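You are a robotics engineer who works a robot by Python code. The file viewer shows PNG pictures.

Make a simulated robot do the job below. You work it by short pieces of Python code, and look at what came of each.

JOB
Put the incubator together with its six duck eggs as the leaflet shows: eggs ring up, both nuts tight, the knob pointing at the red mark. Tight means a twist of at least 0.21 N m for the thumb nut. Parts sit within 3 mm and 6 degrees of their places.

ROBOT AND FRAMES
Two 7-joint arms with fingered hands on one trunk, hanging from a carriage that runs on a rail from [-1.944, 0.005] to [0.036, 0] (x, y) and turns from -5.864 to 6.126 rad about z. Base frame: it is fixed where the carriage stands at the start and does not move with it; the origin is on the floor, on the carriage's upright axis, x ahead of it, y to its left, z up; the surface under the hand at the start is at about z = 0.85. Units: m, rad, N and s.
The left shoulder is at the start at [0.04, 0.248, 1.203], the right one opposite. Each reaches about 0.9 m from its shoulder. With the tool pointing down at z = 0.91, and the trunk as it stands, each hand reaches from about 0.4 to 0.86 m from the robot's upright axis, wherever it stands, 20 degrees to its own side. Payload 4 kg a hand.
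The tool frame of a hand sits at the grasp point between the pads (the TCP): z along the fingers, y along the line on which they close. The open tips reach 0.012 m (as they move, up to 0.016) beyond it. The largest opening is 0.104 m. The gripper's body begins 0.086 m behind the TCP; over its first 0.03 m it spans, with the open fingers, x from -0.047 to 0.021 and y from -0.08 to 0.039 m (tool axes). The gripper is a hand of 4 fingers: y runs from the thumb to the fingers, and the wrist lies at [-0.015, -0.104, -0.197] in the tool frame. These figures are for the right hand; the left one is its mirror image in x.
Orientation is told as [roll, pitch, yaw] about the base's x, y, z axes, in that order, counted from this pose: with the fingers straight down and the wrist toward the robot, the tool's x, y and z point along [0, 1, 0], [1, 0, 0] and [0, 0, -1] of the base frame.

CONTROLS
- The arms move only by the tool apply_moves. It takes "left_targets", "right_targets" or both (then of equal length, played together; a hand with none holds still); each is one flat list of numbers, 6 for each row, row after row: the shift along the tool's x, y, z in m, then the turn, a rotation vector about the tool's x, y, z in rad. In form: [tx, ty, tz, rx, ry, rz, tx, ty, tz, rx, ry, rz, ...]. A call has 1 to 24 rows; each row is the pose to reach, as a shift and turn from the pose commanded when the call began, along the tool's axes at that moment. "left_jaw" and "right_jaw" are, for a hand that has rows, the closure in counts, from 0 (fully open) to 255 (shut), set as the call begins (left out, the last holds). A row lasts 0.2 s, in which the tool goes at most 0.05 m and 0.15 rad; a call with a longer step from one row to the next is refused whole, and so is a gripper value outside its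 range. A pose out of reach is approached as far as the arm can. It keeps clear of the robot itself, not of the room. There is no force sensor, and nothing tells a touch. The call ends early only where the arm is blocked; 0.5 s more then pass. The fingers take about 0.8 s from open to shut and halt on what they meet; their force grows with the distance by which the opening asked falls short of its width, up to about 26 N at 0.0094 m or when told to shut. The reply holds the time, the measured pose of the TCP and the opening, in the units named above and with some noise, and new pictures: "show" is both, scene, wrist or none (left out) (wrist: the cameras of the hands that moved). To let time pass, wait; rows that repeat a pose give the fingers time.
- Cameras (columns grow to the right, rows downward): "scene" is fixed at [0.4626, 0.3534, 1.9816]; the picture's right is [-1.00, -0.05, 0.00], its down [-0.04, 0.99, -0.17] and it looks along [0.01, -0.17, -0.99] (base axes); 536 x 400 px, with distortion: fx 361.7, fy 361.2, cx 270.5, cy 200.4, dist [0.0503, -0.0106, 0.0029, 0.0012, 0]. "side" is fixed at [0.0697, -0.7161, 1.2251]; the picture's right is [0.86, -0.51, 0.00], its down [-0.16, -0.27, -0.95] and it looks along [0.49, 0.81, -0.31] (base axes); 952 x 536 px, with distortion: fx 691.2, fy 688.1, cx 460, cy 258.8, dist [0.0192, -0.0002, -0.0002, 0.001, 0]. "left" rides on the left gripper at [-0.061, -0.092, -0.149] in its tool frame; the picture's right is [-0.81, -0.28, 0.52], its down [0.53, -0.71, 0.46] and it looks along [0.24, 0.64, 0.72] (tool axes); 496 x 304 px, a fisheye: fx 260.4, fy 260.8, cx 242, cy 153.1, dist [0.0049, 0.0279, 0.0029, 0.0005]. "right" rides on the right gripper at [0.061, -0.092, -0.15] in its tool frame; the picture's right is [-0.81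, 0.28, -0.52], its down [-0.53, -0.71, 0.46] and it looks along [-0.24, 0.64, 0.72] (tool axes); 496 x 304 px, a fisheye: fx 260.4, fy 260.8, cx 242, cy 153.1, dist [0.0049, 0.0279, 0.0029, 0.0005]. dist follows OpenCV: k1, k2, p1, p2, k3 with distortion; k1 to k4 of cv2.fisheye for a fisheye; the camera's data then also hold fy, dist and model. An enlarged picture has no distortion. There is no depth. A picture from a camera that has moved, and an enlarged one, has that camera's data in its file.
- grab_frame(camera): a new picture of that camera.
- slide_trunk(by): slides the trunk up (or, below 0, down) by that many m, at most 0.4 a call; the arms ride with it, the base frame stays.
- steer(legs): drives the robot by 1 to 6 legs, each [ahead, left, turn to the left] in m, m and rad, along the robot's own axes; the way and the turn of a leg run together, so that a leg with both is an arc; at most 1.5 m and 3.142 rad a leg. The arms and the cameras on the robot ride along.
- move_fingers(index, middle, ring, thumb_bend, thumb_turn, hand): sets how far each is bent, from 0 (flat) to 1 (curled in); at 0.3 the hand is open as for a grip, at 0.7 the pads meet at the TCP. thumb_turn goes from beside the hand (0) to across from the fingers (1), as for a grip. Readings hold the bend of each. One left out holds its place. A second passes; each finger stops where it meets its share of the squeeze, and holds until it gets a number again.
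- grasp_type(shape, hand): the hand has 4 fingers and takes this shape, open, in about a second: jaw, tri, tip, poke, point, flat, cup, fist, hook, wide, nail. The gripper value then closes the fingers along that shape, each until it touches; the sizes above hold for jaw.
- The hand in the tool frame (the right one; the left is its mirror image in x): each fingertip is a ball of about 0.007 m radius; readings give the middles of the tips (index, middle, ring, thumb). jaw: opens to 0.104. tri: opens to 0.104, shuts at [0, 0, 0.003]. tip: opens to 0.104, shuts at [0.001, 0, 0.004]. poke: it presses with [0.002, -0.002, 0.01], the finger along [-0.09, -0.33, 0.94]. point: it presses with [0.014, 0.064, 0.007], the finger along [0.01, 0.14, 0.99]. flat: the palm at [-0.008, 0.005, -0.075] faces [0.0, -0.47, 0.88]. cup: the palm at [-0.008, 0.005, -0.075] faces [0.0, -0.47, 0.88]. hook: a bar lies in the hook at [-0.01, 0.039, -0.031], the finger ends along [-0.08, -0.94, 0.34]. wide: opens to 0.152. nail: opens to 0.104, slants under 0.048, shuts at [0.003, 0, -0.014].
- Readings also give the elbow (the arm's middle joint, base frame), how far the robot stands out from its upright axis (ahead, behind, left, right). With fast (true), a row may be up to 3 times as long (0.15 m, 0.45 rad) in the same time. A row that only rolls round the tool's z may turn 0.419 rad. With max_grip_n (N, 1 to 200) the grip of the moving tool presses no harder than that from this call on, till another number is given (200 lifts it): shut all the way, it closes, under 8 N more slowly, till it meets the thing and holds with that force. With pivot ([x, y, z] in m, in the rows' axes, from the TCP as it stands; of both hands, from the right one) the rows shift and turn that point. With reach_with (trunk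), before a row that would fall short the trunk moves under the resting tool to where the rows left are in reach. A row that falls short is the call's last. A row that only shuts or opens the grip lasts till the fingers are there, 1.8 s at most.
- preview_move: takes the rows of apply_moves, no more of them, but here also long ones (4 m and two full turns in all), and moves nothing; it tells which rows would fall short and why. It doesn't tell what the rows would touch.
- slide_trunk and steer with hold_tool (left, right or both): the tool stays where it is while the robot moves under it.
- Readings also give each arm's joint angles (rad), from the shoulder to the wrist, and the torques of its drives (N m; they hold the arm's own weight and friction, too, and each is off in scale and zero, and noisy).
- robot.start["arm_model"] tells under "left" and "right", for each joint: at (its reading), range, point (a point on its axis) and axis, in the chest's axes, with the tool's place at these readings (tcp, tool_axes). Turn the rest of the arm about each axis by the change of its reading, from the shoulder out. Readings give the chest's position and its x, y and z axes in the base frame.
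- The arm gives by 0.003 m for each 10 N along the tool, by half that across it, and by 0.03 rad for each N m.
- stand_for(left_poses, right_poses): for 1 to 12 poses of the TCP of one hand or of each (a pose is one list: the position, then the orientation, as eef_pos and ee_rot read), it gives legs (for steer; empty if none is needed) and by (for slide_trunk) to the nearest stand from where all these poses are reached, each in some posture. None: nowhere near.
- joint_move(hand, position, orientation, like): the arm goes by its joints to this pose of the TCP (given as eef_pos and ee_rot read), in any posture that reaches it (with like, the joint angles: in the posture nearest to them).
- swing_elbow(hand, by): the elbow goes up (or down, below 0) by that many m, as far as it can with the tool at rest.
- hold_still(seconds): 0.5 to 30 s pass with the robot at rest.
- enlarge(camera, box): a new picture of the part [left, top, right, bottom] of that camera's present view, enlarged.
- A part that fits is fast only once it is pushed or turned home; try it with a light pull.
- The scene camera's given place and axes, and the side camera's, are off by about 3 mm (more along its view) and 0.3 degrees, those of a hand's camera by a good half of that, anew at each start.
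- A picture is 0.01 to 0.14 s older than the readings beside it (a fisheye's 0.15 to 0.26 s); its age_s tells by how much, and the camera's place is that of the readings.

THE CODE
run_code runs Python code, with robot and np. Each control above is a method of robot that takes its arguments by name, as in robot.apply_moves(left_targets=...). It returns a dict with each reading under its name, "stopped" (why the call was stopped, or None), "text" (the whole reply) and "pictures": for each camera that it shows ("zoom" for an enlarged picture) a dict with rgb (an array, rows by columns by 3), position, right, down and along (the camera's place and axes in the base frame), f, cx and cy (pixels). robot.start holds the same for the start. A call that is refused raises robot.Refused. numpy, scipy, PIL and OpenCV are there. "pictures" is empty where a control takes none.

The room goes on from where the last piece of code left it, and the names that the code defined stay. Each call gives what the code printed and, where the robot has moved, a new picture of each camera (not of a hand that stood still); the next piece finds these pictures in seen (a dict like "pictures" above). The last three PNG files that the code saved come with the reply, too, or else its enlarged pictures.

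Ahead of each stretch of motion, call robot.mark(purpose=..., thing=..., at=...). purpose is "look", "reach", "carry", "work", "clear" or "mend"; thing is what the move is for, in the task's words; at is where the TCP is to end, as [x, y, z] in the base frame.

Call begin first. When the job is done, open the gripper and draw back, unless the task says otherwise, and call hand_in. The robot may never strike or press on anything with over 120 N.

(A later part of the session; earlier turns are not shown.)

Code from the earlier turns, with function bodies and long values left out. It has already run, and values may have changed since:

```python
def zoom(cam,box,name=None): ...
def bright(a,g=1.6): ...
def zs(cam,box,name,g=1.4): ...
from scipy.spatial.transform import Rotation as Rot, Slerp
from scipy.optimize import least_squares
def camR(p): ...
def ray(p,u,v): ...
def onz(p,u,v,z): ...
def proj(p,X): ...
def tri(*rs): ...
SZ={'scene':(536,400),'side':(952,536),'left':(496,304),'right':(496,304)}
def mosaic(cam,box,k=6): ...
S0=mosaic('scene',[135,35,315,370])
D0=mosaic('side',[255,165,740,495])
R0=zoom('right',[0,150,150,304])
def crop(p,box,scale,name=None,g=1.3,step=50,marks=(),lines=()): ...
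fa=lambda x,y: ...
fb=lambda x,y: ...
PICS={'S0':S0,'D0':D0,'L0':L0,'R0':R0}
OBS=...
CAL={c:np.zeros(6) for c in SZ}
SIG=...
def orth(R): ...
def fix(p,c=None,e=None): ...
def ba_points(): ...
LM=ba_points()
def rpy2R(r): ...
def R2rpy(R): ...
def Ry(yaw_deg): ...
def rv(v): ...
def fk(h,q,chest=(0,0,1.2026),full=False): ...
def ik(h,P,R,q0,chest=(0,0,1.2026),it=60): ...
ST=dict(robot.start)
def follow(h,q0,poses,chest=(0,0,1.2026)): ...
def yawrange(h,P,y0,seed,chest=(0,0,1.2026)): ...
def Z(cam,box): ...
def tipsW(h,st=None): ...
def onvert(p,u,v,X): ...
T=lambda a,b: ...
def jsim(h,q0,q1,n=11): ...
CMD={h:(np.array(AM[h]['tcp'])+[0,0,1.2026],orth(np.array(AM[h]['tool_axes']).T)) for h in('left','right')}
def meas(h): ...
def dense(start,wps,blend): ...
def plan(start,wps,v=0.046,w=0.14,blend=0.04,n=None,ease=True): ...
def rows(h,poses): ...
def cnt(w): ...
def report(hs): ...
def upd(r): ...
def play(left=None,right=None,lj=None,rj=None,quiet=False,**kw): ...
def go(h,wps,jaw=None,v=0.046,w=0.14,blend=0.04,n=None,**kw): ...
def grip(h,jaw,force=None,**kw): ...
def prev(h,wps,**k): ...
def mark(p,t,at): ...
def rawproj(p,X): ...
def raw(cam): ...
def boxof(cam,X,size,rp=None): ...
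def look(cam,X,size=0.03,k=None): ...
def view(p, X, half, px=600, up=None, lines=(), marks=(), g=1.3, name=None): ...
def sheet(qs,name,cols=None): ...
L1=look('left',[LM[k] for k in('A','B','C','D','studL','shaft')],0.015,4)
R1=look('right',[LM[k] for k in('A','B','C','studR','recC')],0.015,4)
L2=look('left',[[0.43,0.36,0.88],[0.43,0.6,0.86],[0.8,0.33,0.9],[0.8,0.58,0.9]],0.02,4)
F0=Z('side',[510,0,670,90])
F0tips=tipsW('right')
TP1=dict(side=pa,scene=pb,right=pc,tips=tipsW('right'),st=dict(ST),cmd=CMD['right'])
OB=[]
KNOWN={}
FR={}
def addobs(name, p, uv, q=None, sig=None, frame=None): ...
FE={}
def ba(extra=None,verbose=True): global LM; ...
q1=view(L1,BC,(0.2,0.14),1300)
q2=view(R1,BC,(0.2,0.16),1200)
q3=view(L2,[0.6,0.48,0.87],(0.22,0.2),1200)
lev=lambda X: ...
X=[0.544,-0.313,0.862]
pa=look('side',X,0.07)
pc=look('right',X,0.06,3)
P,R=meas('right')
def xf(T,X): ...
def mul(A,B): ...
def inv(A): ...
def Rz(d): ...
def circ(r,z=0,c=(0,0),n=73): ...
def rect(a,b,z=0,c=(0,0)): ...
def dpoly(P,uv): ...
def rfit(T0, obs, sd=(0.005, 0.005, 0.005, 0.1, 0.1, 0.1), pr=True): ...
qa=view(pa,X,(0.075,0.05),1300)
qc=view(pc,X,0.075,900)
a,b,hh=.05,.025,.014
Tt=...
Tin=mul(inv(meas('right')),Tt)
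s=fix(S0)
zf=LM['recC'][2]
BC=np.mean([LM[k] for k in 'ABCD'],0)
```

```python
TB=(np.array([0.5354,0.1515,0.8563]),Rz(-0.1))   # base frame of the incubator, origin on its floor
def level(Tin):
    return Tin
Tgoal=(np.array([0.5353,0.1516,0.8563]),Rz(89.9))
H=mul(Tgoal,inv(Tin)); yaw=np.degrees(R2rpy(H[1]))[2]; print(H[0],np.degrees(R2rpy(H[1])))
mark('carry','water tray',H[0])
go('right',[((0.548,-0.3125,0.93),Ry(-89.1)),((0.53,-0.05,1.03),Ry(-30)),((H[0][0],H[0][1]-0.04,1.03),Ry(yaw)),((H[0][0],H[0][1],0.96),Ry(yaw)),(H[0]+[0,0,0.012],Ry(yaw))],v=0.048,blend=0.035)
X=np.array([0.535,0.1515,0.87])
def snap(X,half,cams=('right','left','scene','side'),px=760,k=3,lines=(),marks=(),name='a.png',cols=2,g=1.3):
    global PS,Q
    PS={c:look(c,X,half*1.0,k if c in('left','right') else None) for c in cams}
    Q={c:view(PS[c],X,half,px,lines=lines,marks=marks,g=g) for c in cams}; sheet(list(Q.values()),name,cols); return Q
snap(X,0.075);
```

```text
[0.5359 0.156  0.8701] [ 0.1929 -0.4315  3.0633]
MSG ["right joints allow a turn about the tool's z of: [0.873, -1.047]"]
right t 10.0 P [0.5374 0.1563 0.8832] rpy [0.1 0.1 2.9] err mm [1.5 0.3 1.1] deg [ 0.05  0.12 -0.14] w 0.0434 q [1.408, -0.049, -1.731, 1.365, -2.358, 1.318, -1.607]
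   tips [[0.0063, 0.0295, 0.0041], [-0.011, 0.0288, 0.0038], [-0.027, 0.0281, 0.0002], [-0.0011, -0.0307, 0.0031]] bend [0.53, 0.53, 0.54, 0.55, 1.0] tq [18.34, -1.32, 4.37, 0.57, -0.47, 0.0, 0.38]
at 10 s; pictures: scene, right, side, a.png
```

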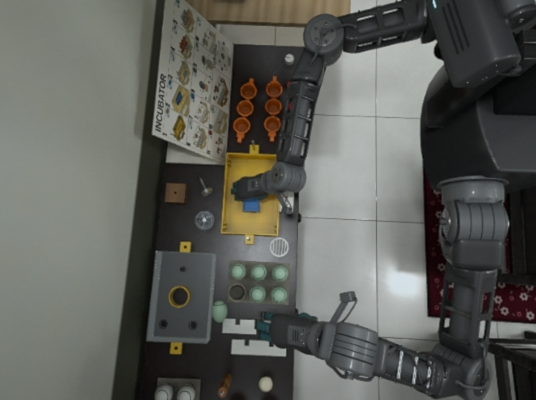

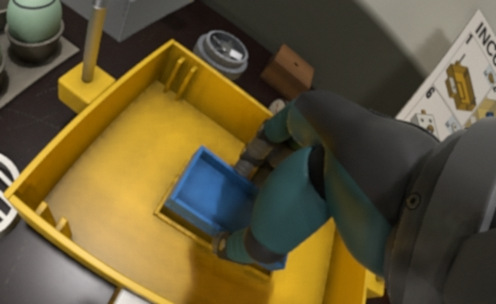

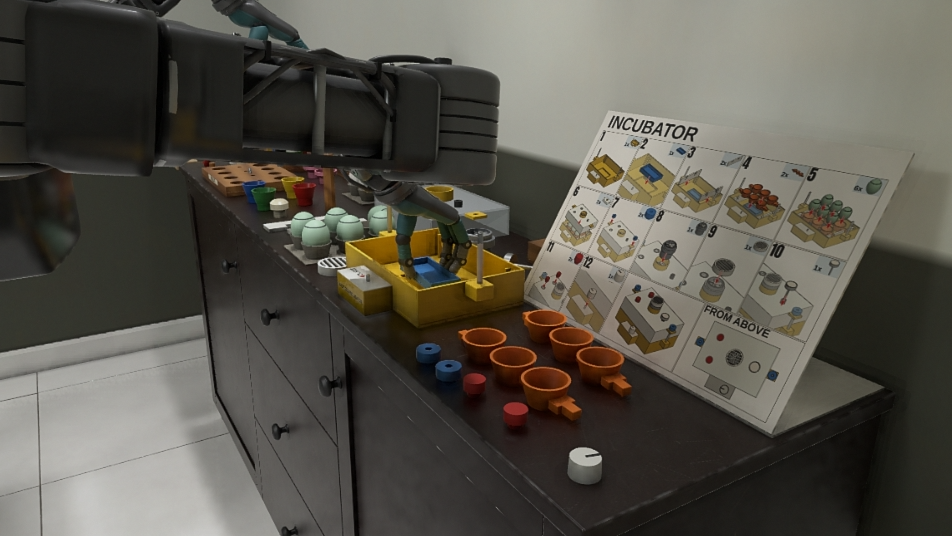

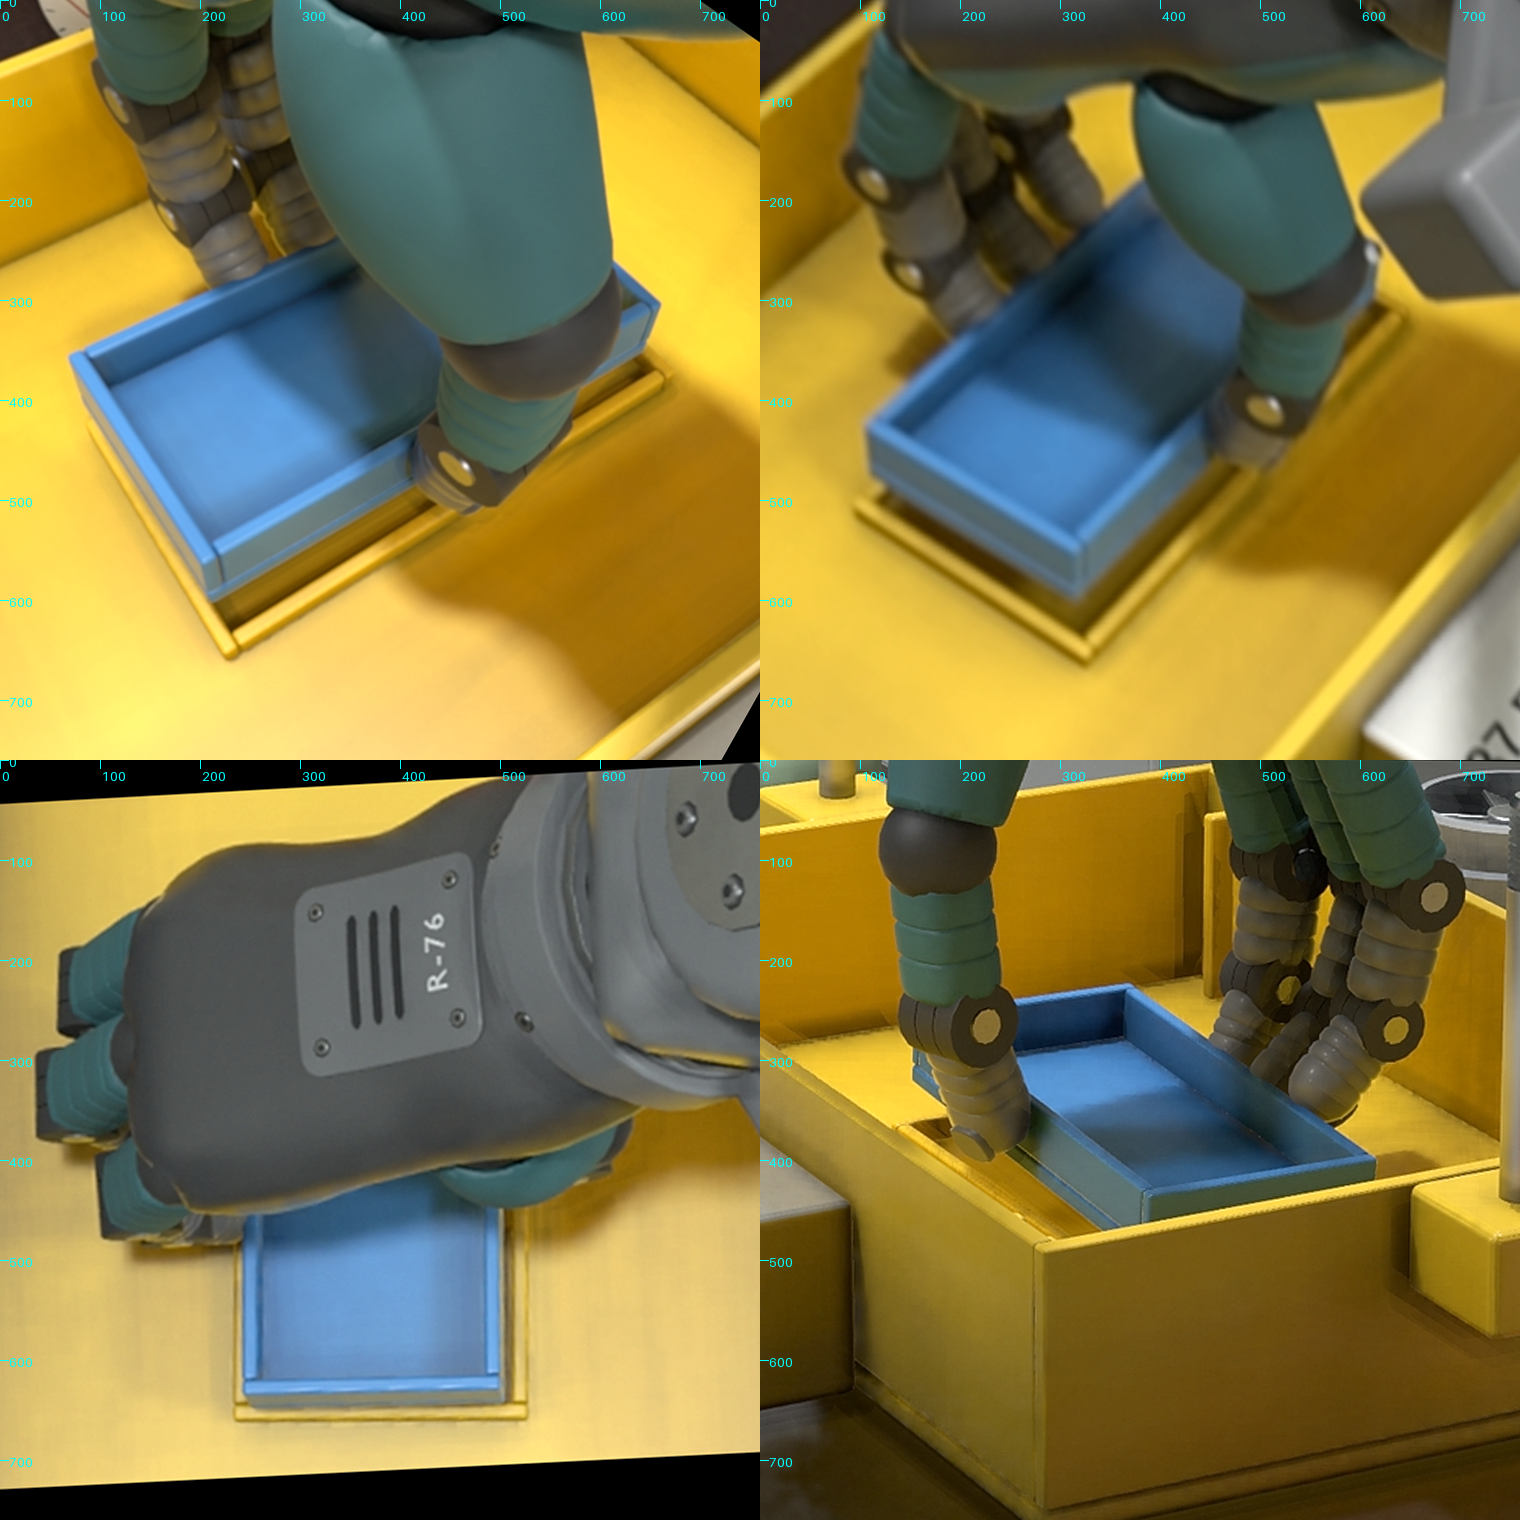

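```python
Rb=look('right',[LM[k] for k in('C','D','studL','recC')],0.02,3)
qb=view(Rb,[0.535,0.26,0.9],(0.11,0.09),1200,marks=[LM[k] for k in('C','D','studL','recC','fan')],name='b.png')
a,b,hh=.025,.05,.014
ob=[(Q['scene'],(243,636),(a,b,hh)),(Q['scene'],(499,635),(-a,b,hh)),(Q['side'],(371,224),(a,b,hh)),(Q['side'],(615,397),(a,-b,hh)),(Q['side'],(382,432),(-a,-b,hh)),(Q['left'],(105,424),(a,b,hh)),(Q['left'],(321,551),(-a,b,hh))]
obr=[(Q['right'],(68,356),(a,b,hh)),(Q['right'],(210,566),(-a,b,hh)),(Q['right'],(661,303),(-a,-b,hh)),(Q['right'],(216,600),(-a,b,0))]
T0=(np.array([0.535,0.1515,0.869]),np.eye(3))
T1=rfit(T0,ob); T2=rfit(T0,obr,sd=(.005,.005,.005,.02,.02,.1))
a,b=.029,.054
Tr=rfit((np.array([0.535,0.1515,0.8603]),np.eye(3)),[(Q['right'],(229,657),(-a,b,0)),(Q['right'],(87,425),(a,b,0)),(Q['right'],(665,374),(-a,-b,0))],sd=(.005,.005,.005,.005,.005,.02))
Tr2=rfit((np.array([0.535,0.1515,0.8603]),np.eye(3)),[(Q['scene'],(234,658),(a,b,0)),(Q['scene'],(527,658),(-a,b,0)),(Q['left'],(93,509),(a,b,0)),(Q['left'],(327,661),(-a,b,0)),(Q['left'],(642,315),(-a,-b,0)),(Q['side'],(137,367),(-a,b,0))],sd=(.005,.005,.005,.005,.005,.02))
```

```text
fit [0.5345 0.1542 0.8687] rot [ 4.8  3.  -0.2] res mm [-0.  -1.5  0.2 -2.   0.2 -1.6 -0.3  0.5  0.3 -0.6 -0.1  1.7 -1.6  1.4]
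fit [0.5378 0.1512 0.8697] rot [ 2.5 -0.6  0.5] res mm [ 0.6 -0.2 -0.4  0.2 -0.1 -0.4 -0.   0.3]
fit [0.5378 0.149  0.8569] rot [ 0.1 -0.2  0.2] res mm [-0.3 -0.5 -0.   0.6  0.4 -0.1]
fit [0.5361 0.1513 0.86  ] rot [ 0.4 -0.   0.3] res mm [-0.2  0.2 -0.2 -0.6 -0.7  0.2 -0.4  0.3  0.8 -0.5 -0.6  0.3]
at 10 s; pictures: b.png
```

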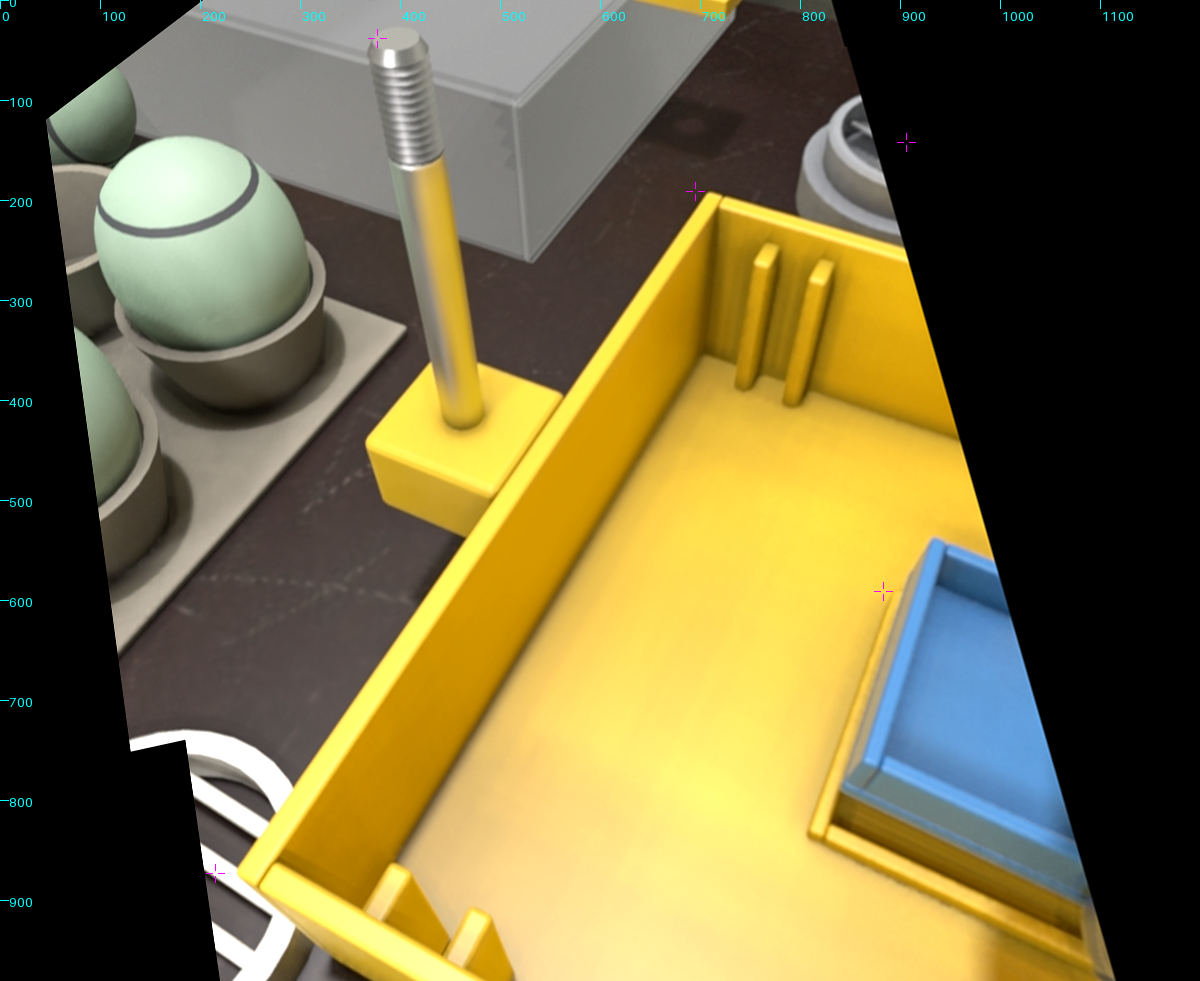

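```python
for k,uv in(('C',(710,192)),('D',(237,875)),('studL',(399,38))): addobs(k,Rb,uv,qb)
addobs('recD',Rb,(808,835),qb); addobs('recD',PS['left'],(327,661),Q['left']); addobs('recD',S0,(752,1060)); addobs('recD',PS['side'],(137,367),Q['side'])
addobs('recA',PS['right'],(665,374),Q['right']); addobs('recA',PS['left'],(642,315),Q['left']); addobs('recA',S0,(762,860)); addobs('recA',R1,(509,653),q2)
for nm,o in dict(t1=dict(scene=(243,636),side=(371,224),left=(105,424),right=(68,356)),t2=dict(scene=(499,635),left=(321,551),right=(210,566)),t3=dict(side=(382,432),right=(661,303))).items():
    for c,uv in o.items(): addobs(nm,PS[c],uv,Q[c])
PSt,Qt=PS,Q
ba(lev)
for k in('A','B','C','D','studL','studR','recA','recC','recD','t1','t2','t3'): print(k,LM[k])
print({k:v for k,v in FE.items()})
```

```text
rms 1.3803924937863437 bad [('recD', 'side', np.float64(5.1)), ('recA', 'scene', np.float64(5.2)), ('t2', 'scene', np.float64(3.6)), ('t3', 'side', np.float64(3.8))]
scene [-0.0009 -0.0035 -0.0034 -0.0001 -0.0052  0.0037]
side [ 0.0013  0.0011  0.0013  0.0012 -0.0022 -0.0011]
left [-0.0009  0.0013  0.0035  0.0003 -0.0025  0.0006]
right [-0.0006 -0.0023 -0.0029  0.0019  0.0047  0.0006]
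th1 [0.3 0.9 1.7]; ix1 [ 1.  -2.6  1.7]; md1 [ 0.3 -2.8  2.1]; th0 [-0.9  0.6 -1.4]; ix0 [-0.6  0.5 -1. ]; md0 [-0.3  0.2 -1.8]; rg0 [-0.4  0.3 -1.9]; 
sd A [0.0007 0.0007 0.001 ]
A [0.4509 0.0258 0.9052]
B [0.6204 0.0257 0.9051]
C [0.6208 0.2749 0.9051]
D [0.4515 0.2758 0.9053]
studL [0.5359 0.2904 0.9768]
studR [0.535  0.0106 0.9767]
recA [0.5069 0.0989 0.8597]
recC [0.5647 0.2041 0.8612]
recD [0.5066 0.2052 0.8606]
t1 [0.5617 0.2027 0.8852]
t2 [0.5112 0.2019 0.8863]
t3 [0.5115 0.1024 0.8805]
{('left', (np.float64(0.3315), np.float64(0.4133), np.float64(1.2843))): array([ 0.0001, -0.0002, -0.    ,  0.001 , -0.    , -0.0005]), ('right', (np.float64(0.5427), np.float64(0.0107), np.float64(1.3404))): array([ 0.0001,  0.0003,  0.0009,  0.0014,  0.0004, -0.0031]), ('right', (np.float64(0.6058), np.float64(-0.2169), np.float64(1.058))): array([ 0.0005, -0.0004, -0.0005, -0.0004,  0.0014,  0.0009]), ('right', (np.float64(0.4423), np.float64(0.2138), np.float64(1.0334))): array([-0.0006, -0.0002, -0.0004, -0.0004, -0.0007,  0.0019]), ('left', (np.float64(0.3314), np.float64(0.4131), np.float64(1.2847))): array([-0.0002,  0.0004,  0.0002, -0.0009, -0.0006,  0.0007])}
at 10 s; pictures: none, as the robot has not moved
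```

```python
OB[:]=[o for o in OB if not(o[0] in('recD','recA') and o[1] in('side','scene')) and o[0]!='recA']
P,R=CMD['right']; R2=rv([np.radians(-3),0,0])@R
go('right',[(P+[-0.0004,-0.0023,-0.005],R2),(P+[-0.0004,-0.0023,-0.0132],R2)],v=0.006,blend=0.002)
snap(np.array([0.535,0.1515,0.865]),0.075);
```

```text
MSG ["right joints allow a turn about the tool's z of: [0.698, -1.047]"]
right t 11.1 P [0.538  0.1536 0.874 ] rpy [-2.6 -0.1  2.9] err mm [ 2.5 -0.1  5.1] deg [ 0.37 -0.2  -0.14] w 0.0431 q [1.337, -0.066, -1.677, 1.333, -2.433, 1.379, -1.67]
   tips [[0.0063, 0.0295, 0.0041], [-0.0109, 0.0285, 0.0034], [-0.027, 0.0281, 0.0002], [-0.0003, -0.0306, 0.0037]] bend [0.53, 0.54, 0.55, 0.54, 1.0] tq [15.82, -1.33, 2.84, 1.26, 0.13, 0.01, 0.42]
at 11 s; pictures: scene, right, side, a.png
```

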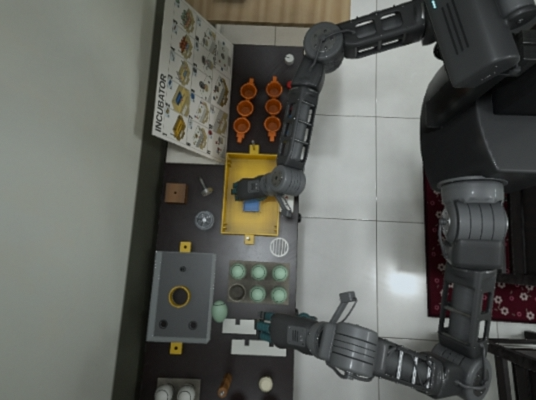

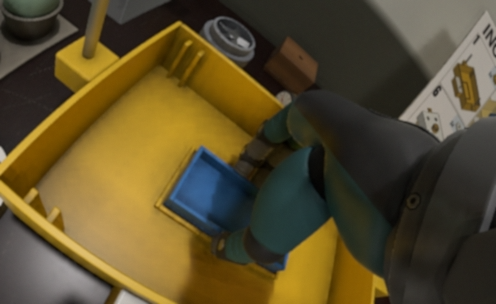

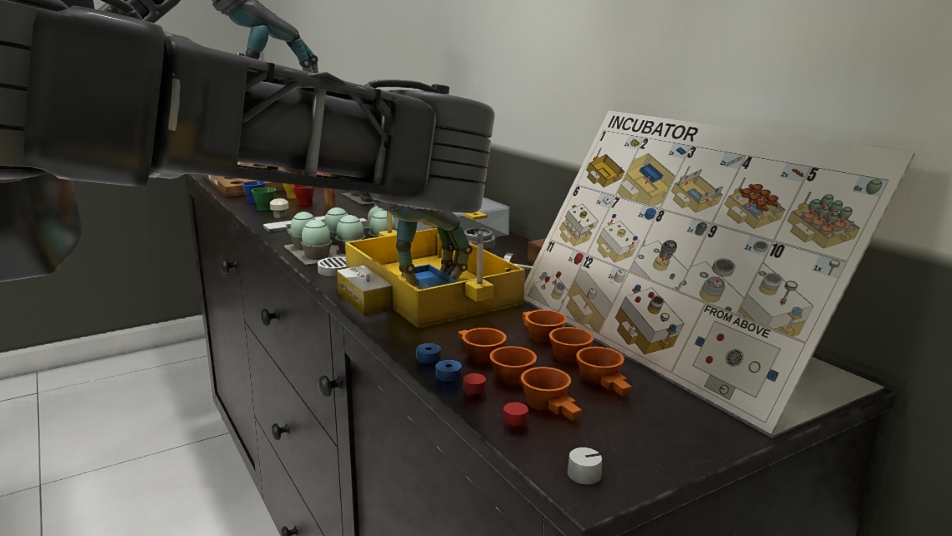

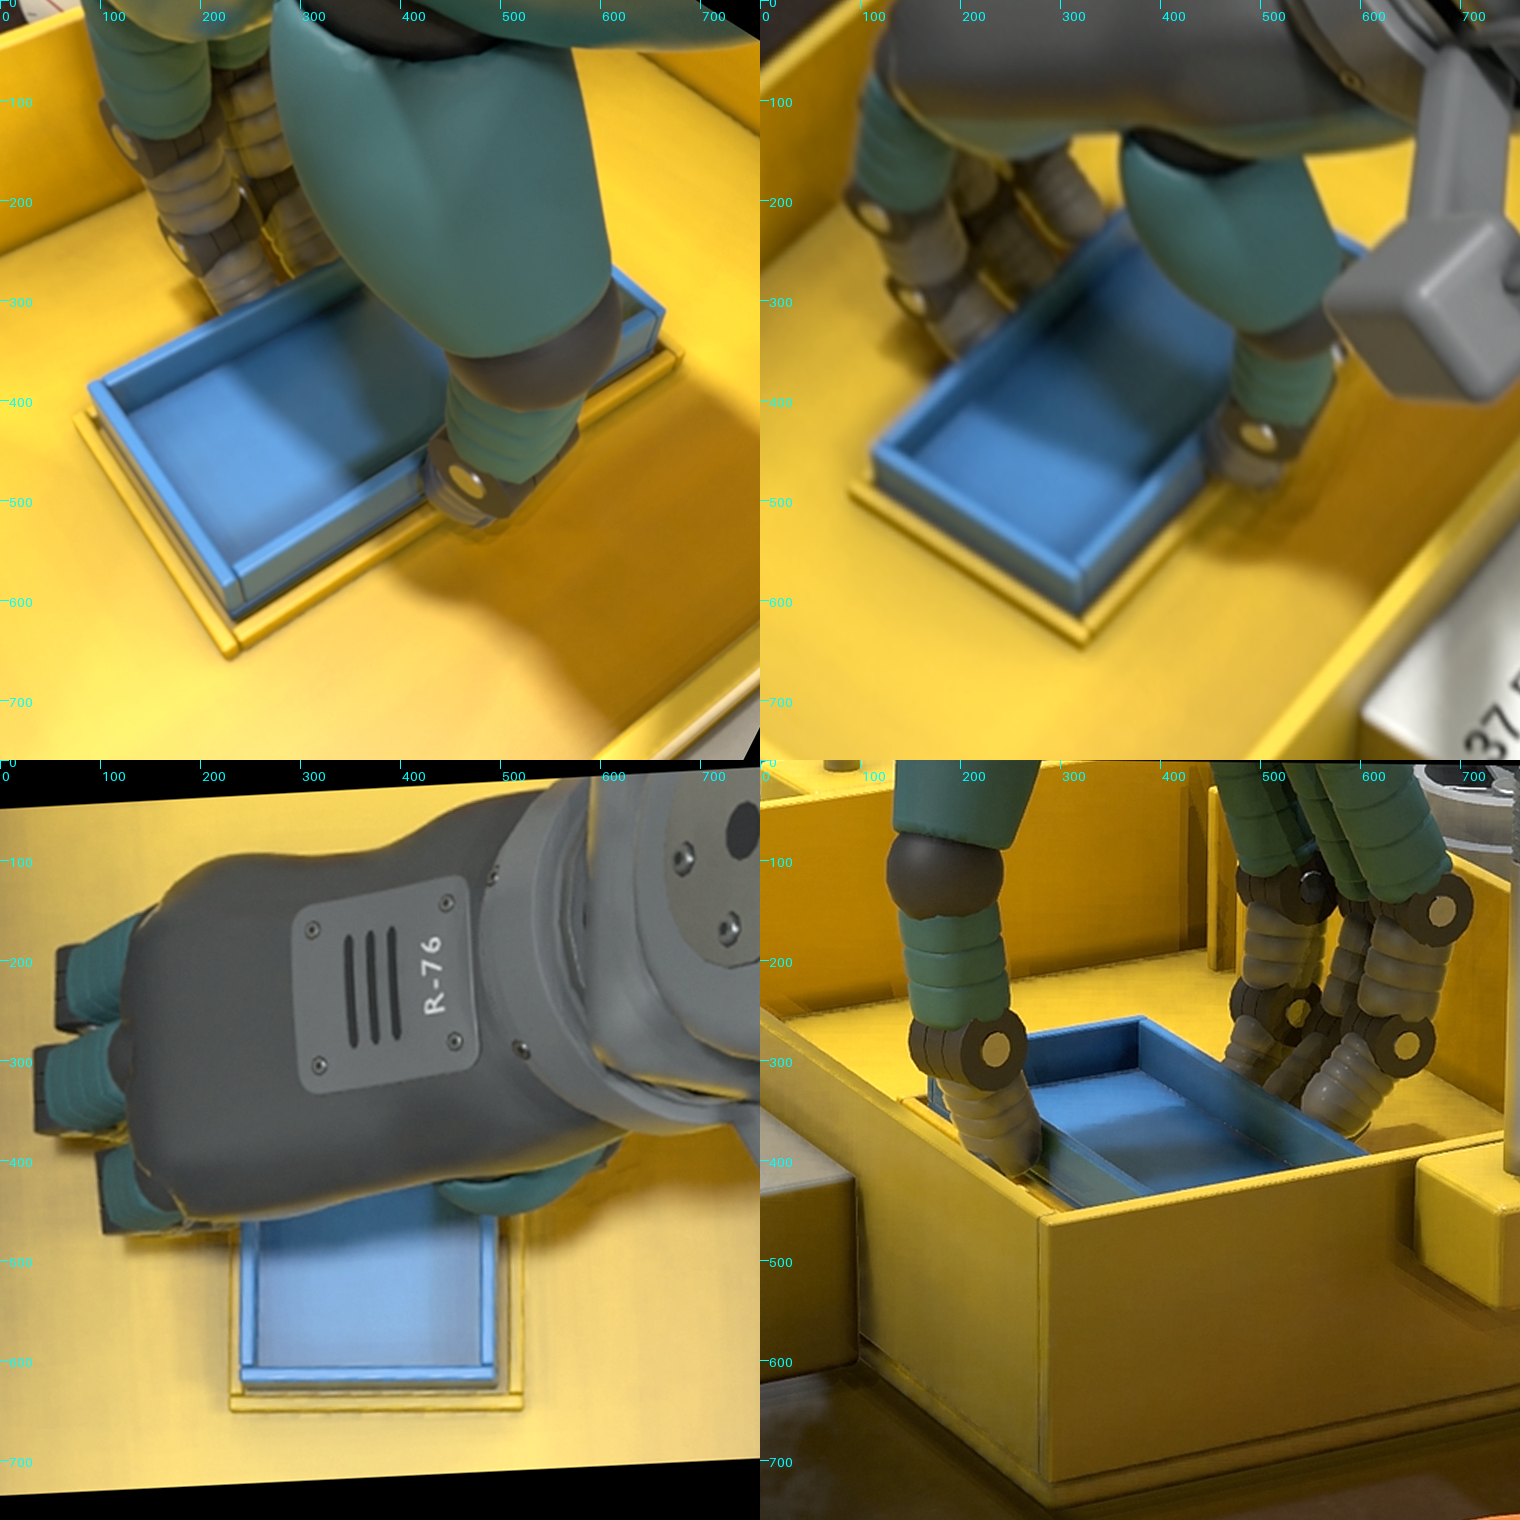

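```python
a,b,hh=.025,.05,.014
obr=[(Q['right'],(87,385),(a,b,hh)),(Q['right'],(226,580),(-a,b,hh)),(Q['right'],(666,312),(-a,-b,hh))]
T0=(np.array([0.535,0.1515,0.859]),np.eye(3))
T2=rfit(T0,obr,sd=(.005,.005,.005,.02,.02,.1))
ob=[(Q['scene'],(239,624),(a,b,hh)),(Q['scene'],(496,624),(-a,b,hh)),(Q['side'],(384,255),(a,b,hh)),(Q['left'],(110,444),(a,b,hh)),(Q['left'],(322,572),(-a,b,hh))]
T1=rfit(T0,ob,sd=(.005,.005,.005,.01,.1,.1))
a,b=.029,.054
Tr=rfit((np.array([0.535,0.1515,0.8603]),np.eye(3)),[(Q['right'],(228,658),(-a,b,0)),(Q['right'],(72,419),(a,b,0)),(Q['right'],(685,354),(-a,-b,0))],sd=(.005,.005,.005,.005,.005,.02))
Tr2=rfit((np.array([0.535,0.1515,0.8603]),np.eye(3)),[(Q['scene'],(230,650),(a,b,0)),(Q['scene'],(523,650),(-a,b,0)),(Q['left'],(88,489),(a,b,0)),(Q['left'],(326,642),(-a,b,0)),(Q['side'],(137,339),(-a,b,0))],sd=(.005,.005,.005,.005,.005,.02))
snap(np.array([0.535,0.195,0.862]),0.035,cams=('right','left','scene'),k=6,px=700);
```

```text
fit [0.5354 0.15   0.8597] rot [ 1.   1.2 -0.4] res mm [ 0.3 -0.4 -0.1  0.4 -0.2 -0.2]
fit [0.536  0.1505 0.8599] rot [ 0.   2.6 -0.3] res mm [ 0.2 -0.5 -0.1 -0.9 -0.2 -0.5  0.3  0.7 -1.   0.3]
fit [0.5337 0.1508 0.8637] rot [ 0.1 -0.1 -0.2] res mm [-0.2 -0.3  0.1  0.4  0.1 -0.1]
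fit [0.536  0.1507 0.8615] rot [ 0.   0.  -0.1] res mm [-0.3  0.2  0.1 -0.2  0.2 -0.1 -0.1  0.1 -0.2  0. ]
at 11 s; pictures: a.png
```

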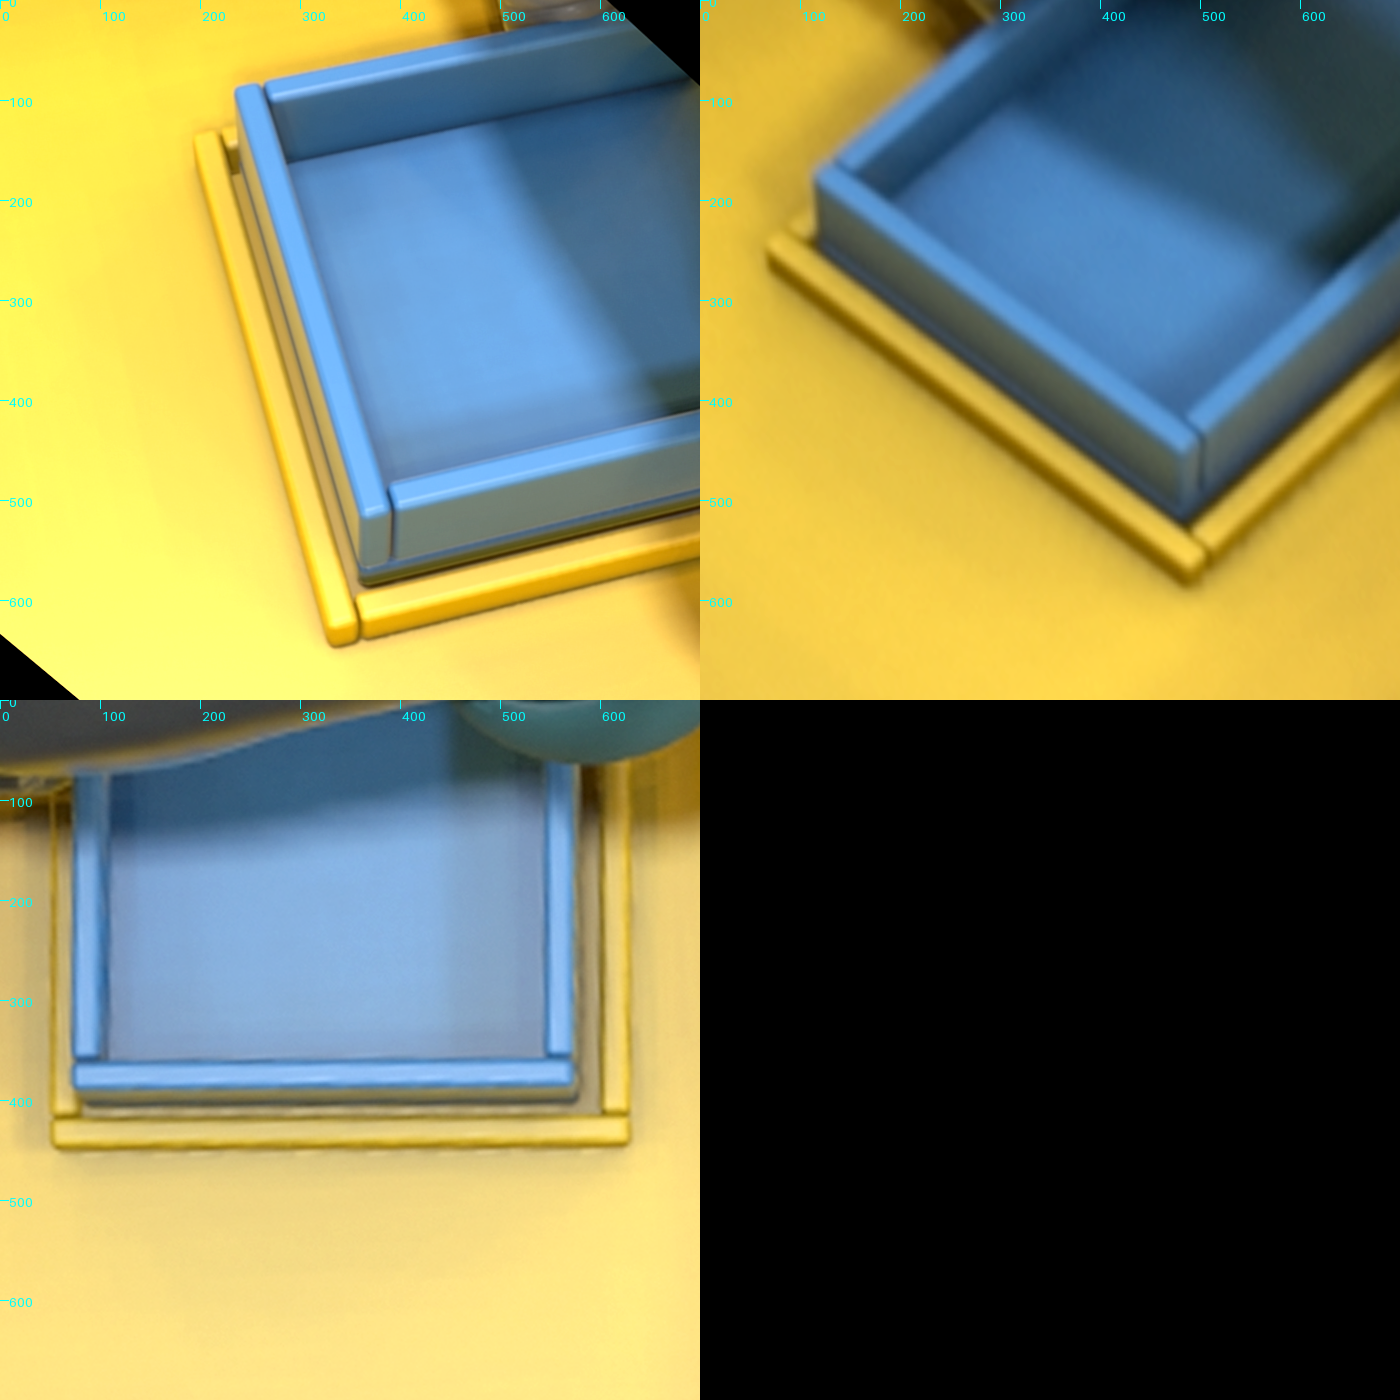

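```python
P,R=CMD['right']
mark('clear','water tray',(0.50,0.16,1.08))
P1=P+[-0.001,0,0.004]
play(right=[(P1,R),(P1,R)]+plan((P1,R),[(P1+[0,0,0.07],R),((0.50,0.16,1.08),Ry(15))],blend=0.03),rj=cnt(0.066))
snap(np.array([0.535,0.1515,0.862]),0.07,cams=('right','left','scene','side'),k=4,px=700);
```

```text
MSG ["right joints allow a turn about the tool's z of: [1.222, -0.873]"]
right t 13.2 P [0.5015 0.159  1.0801] rpy [ 0.  -0.2 15. ] err mm [ 1.5 -1.   0.1] deg [ 0.06 -0.22  0.01] w 0.0675 q [1.604, 0.031, -1.408, 1.574, -2.157, 1.532, -1.895]
   tips [[0.0057, 0.0398, 0.0036], [-0.01, 0.0399, 0.004], [-0.0274, 0.0414, 0.0004], [-0.0001, -0.0418, 0.0035]] bend [0.44, 0.44, 0.45, 0.44, 0.99] tq [19.3, 0.03, 4.8, -0.79, -0.3, -0.09, 0.32]
at 13 s; pictures: scene, right, side, a.png
```

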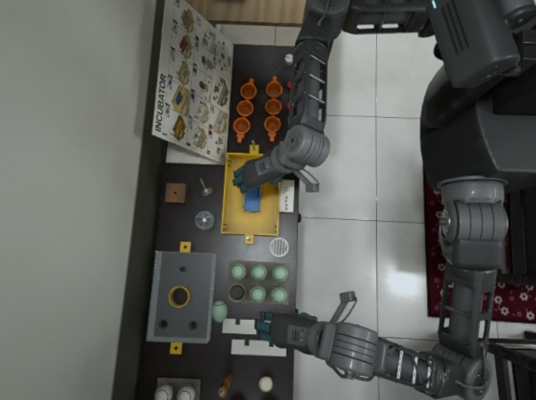

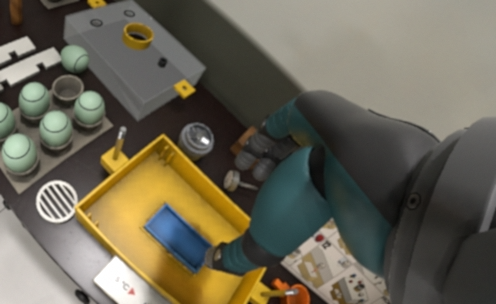

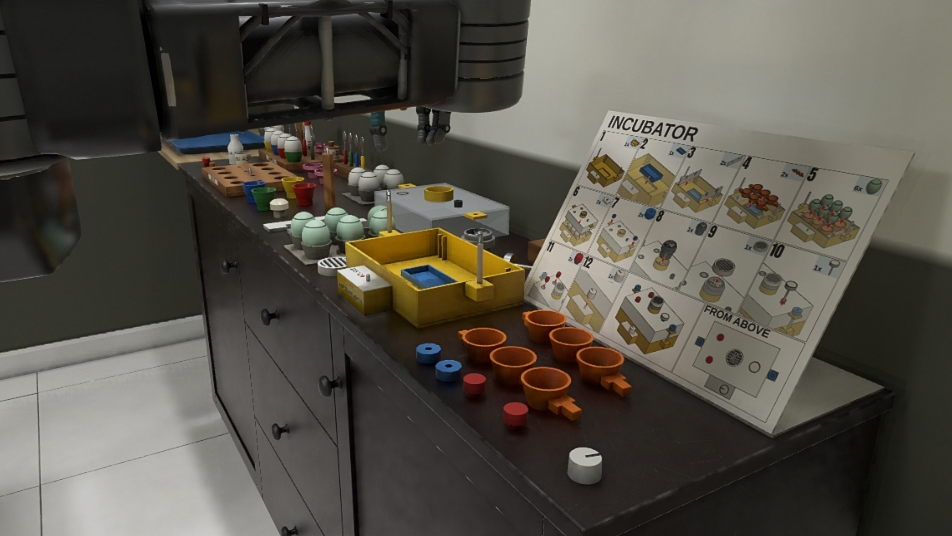

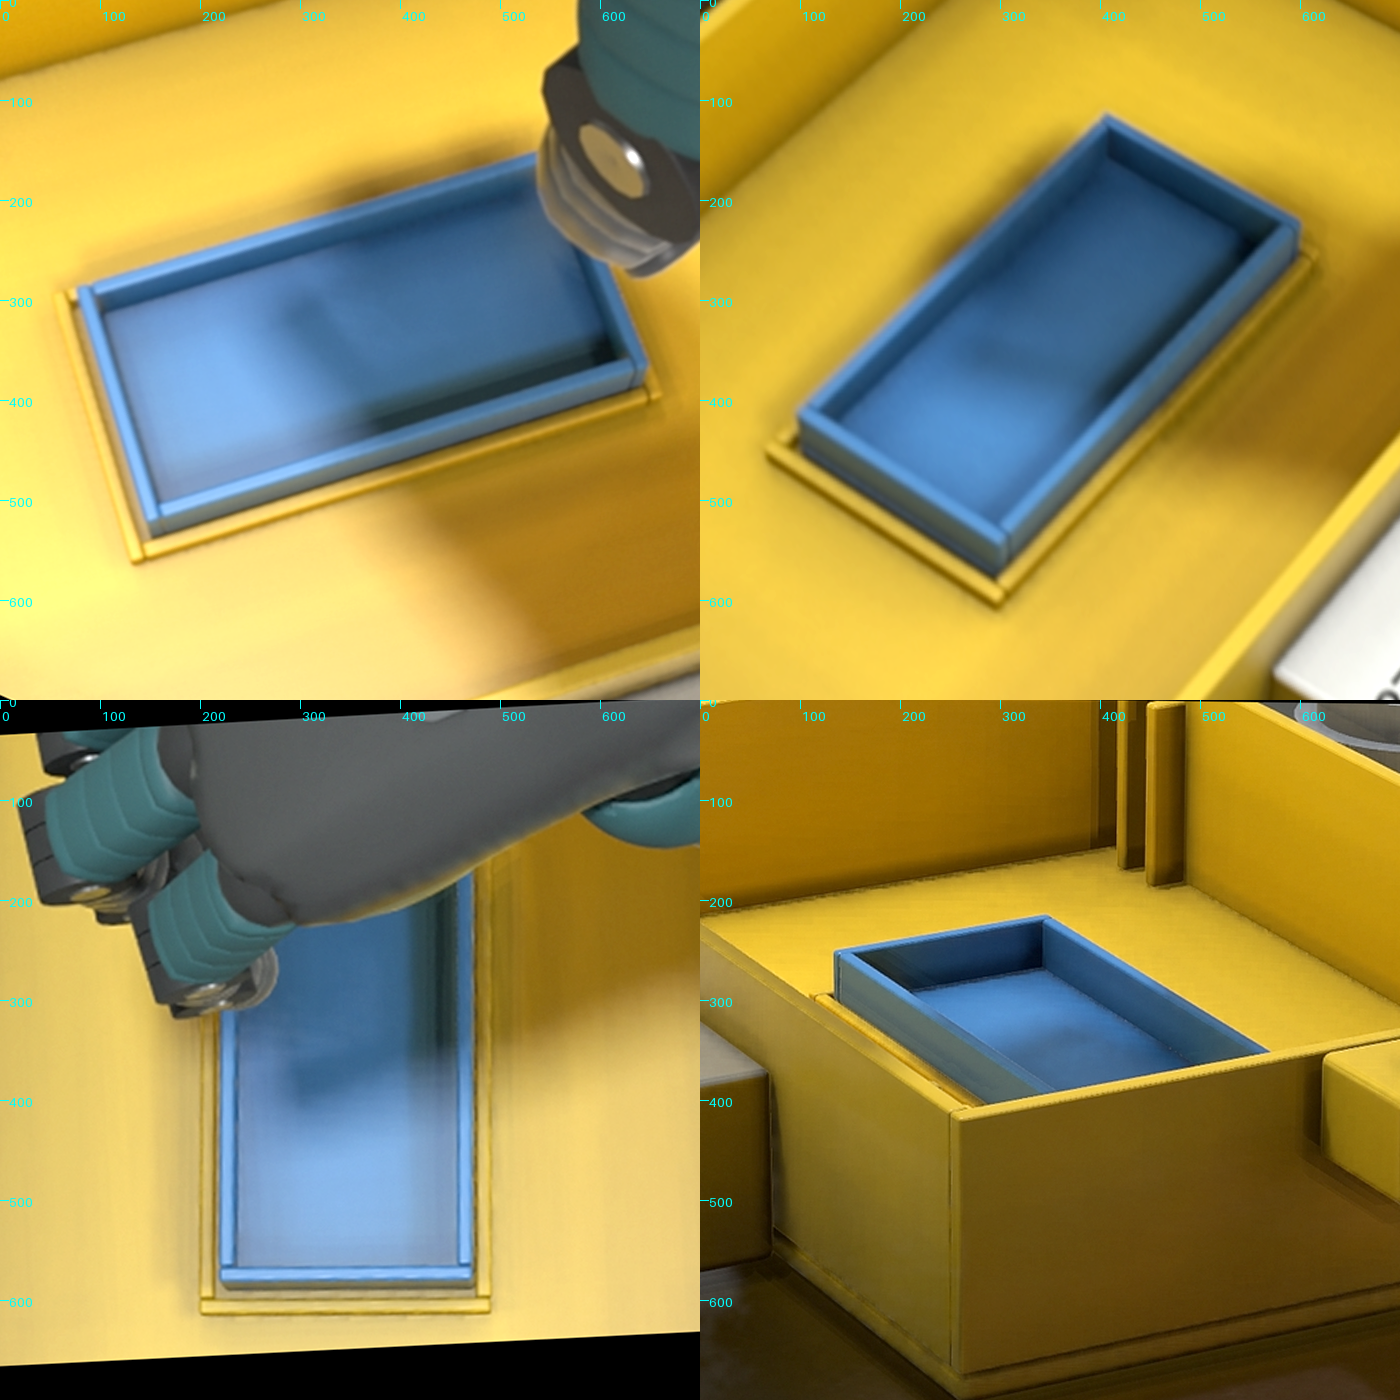

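```python
a,b,hh=.0245,.0495,.014
ob=[(Q['scene'],(219,581),(a,b,hh)),(Q['scene'],(474,581),(-a,b,hh)),(Q['side'],(348,215),(a,b,hh)),(Q['side'],(134,251),(-a,b,hh)),(Q['left'],(97,409),(a,b,hh)),(Q['left'],(304,545),(-a,b,hh)),(Q['left'],(406,113),(a,-b,hh)),(Q['left'],(600,220),(-a,-b,hh))]
T1=rfit((np.array([0.535,0.1515,0.857]),np.eye(3)),ob)
Rc=look('right',[LM[k] for k in('B','C','D','studL','studR','shaft','collar','earR')],0.02,3)
qb=view(Rc,[0.56,0.24,0.9],(0.27,0.2),1500,marks=[LM[k] for k in('A','B','C','D','studL','studR','shaft','collar','earR','grom','fan','vent')],name='b.png')
```

```text
fit [0.535  0.1498 0.8582] rot [ 0.1 -0.7 -0.1] res mm [ 0.8 -0.1 -0.4 -0.3 -0.6 -0.1 -0.   0.4  0.1  0.3 -1.1 -0.8  0.1 -0.2 -0.   0.2]
at 13 s; pictures: b.png
```

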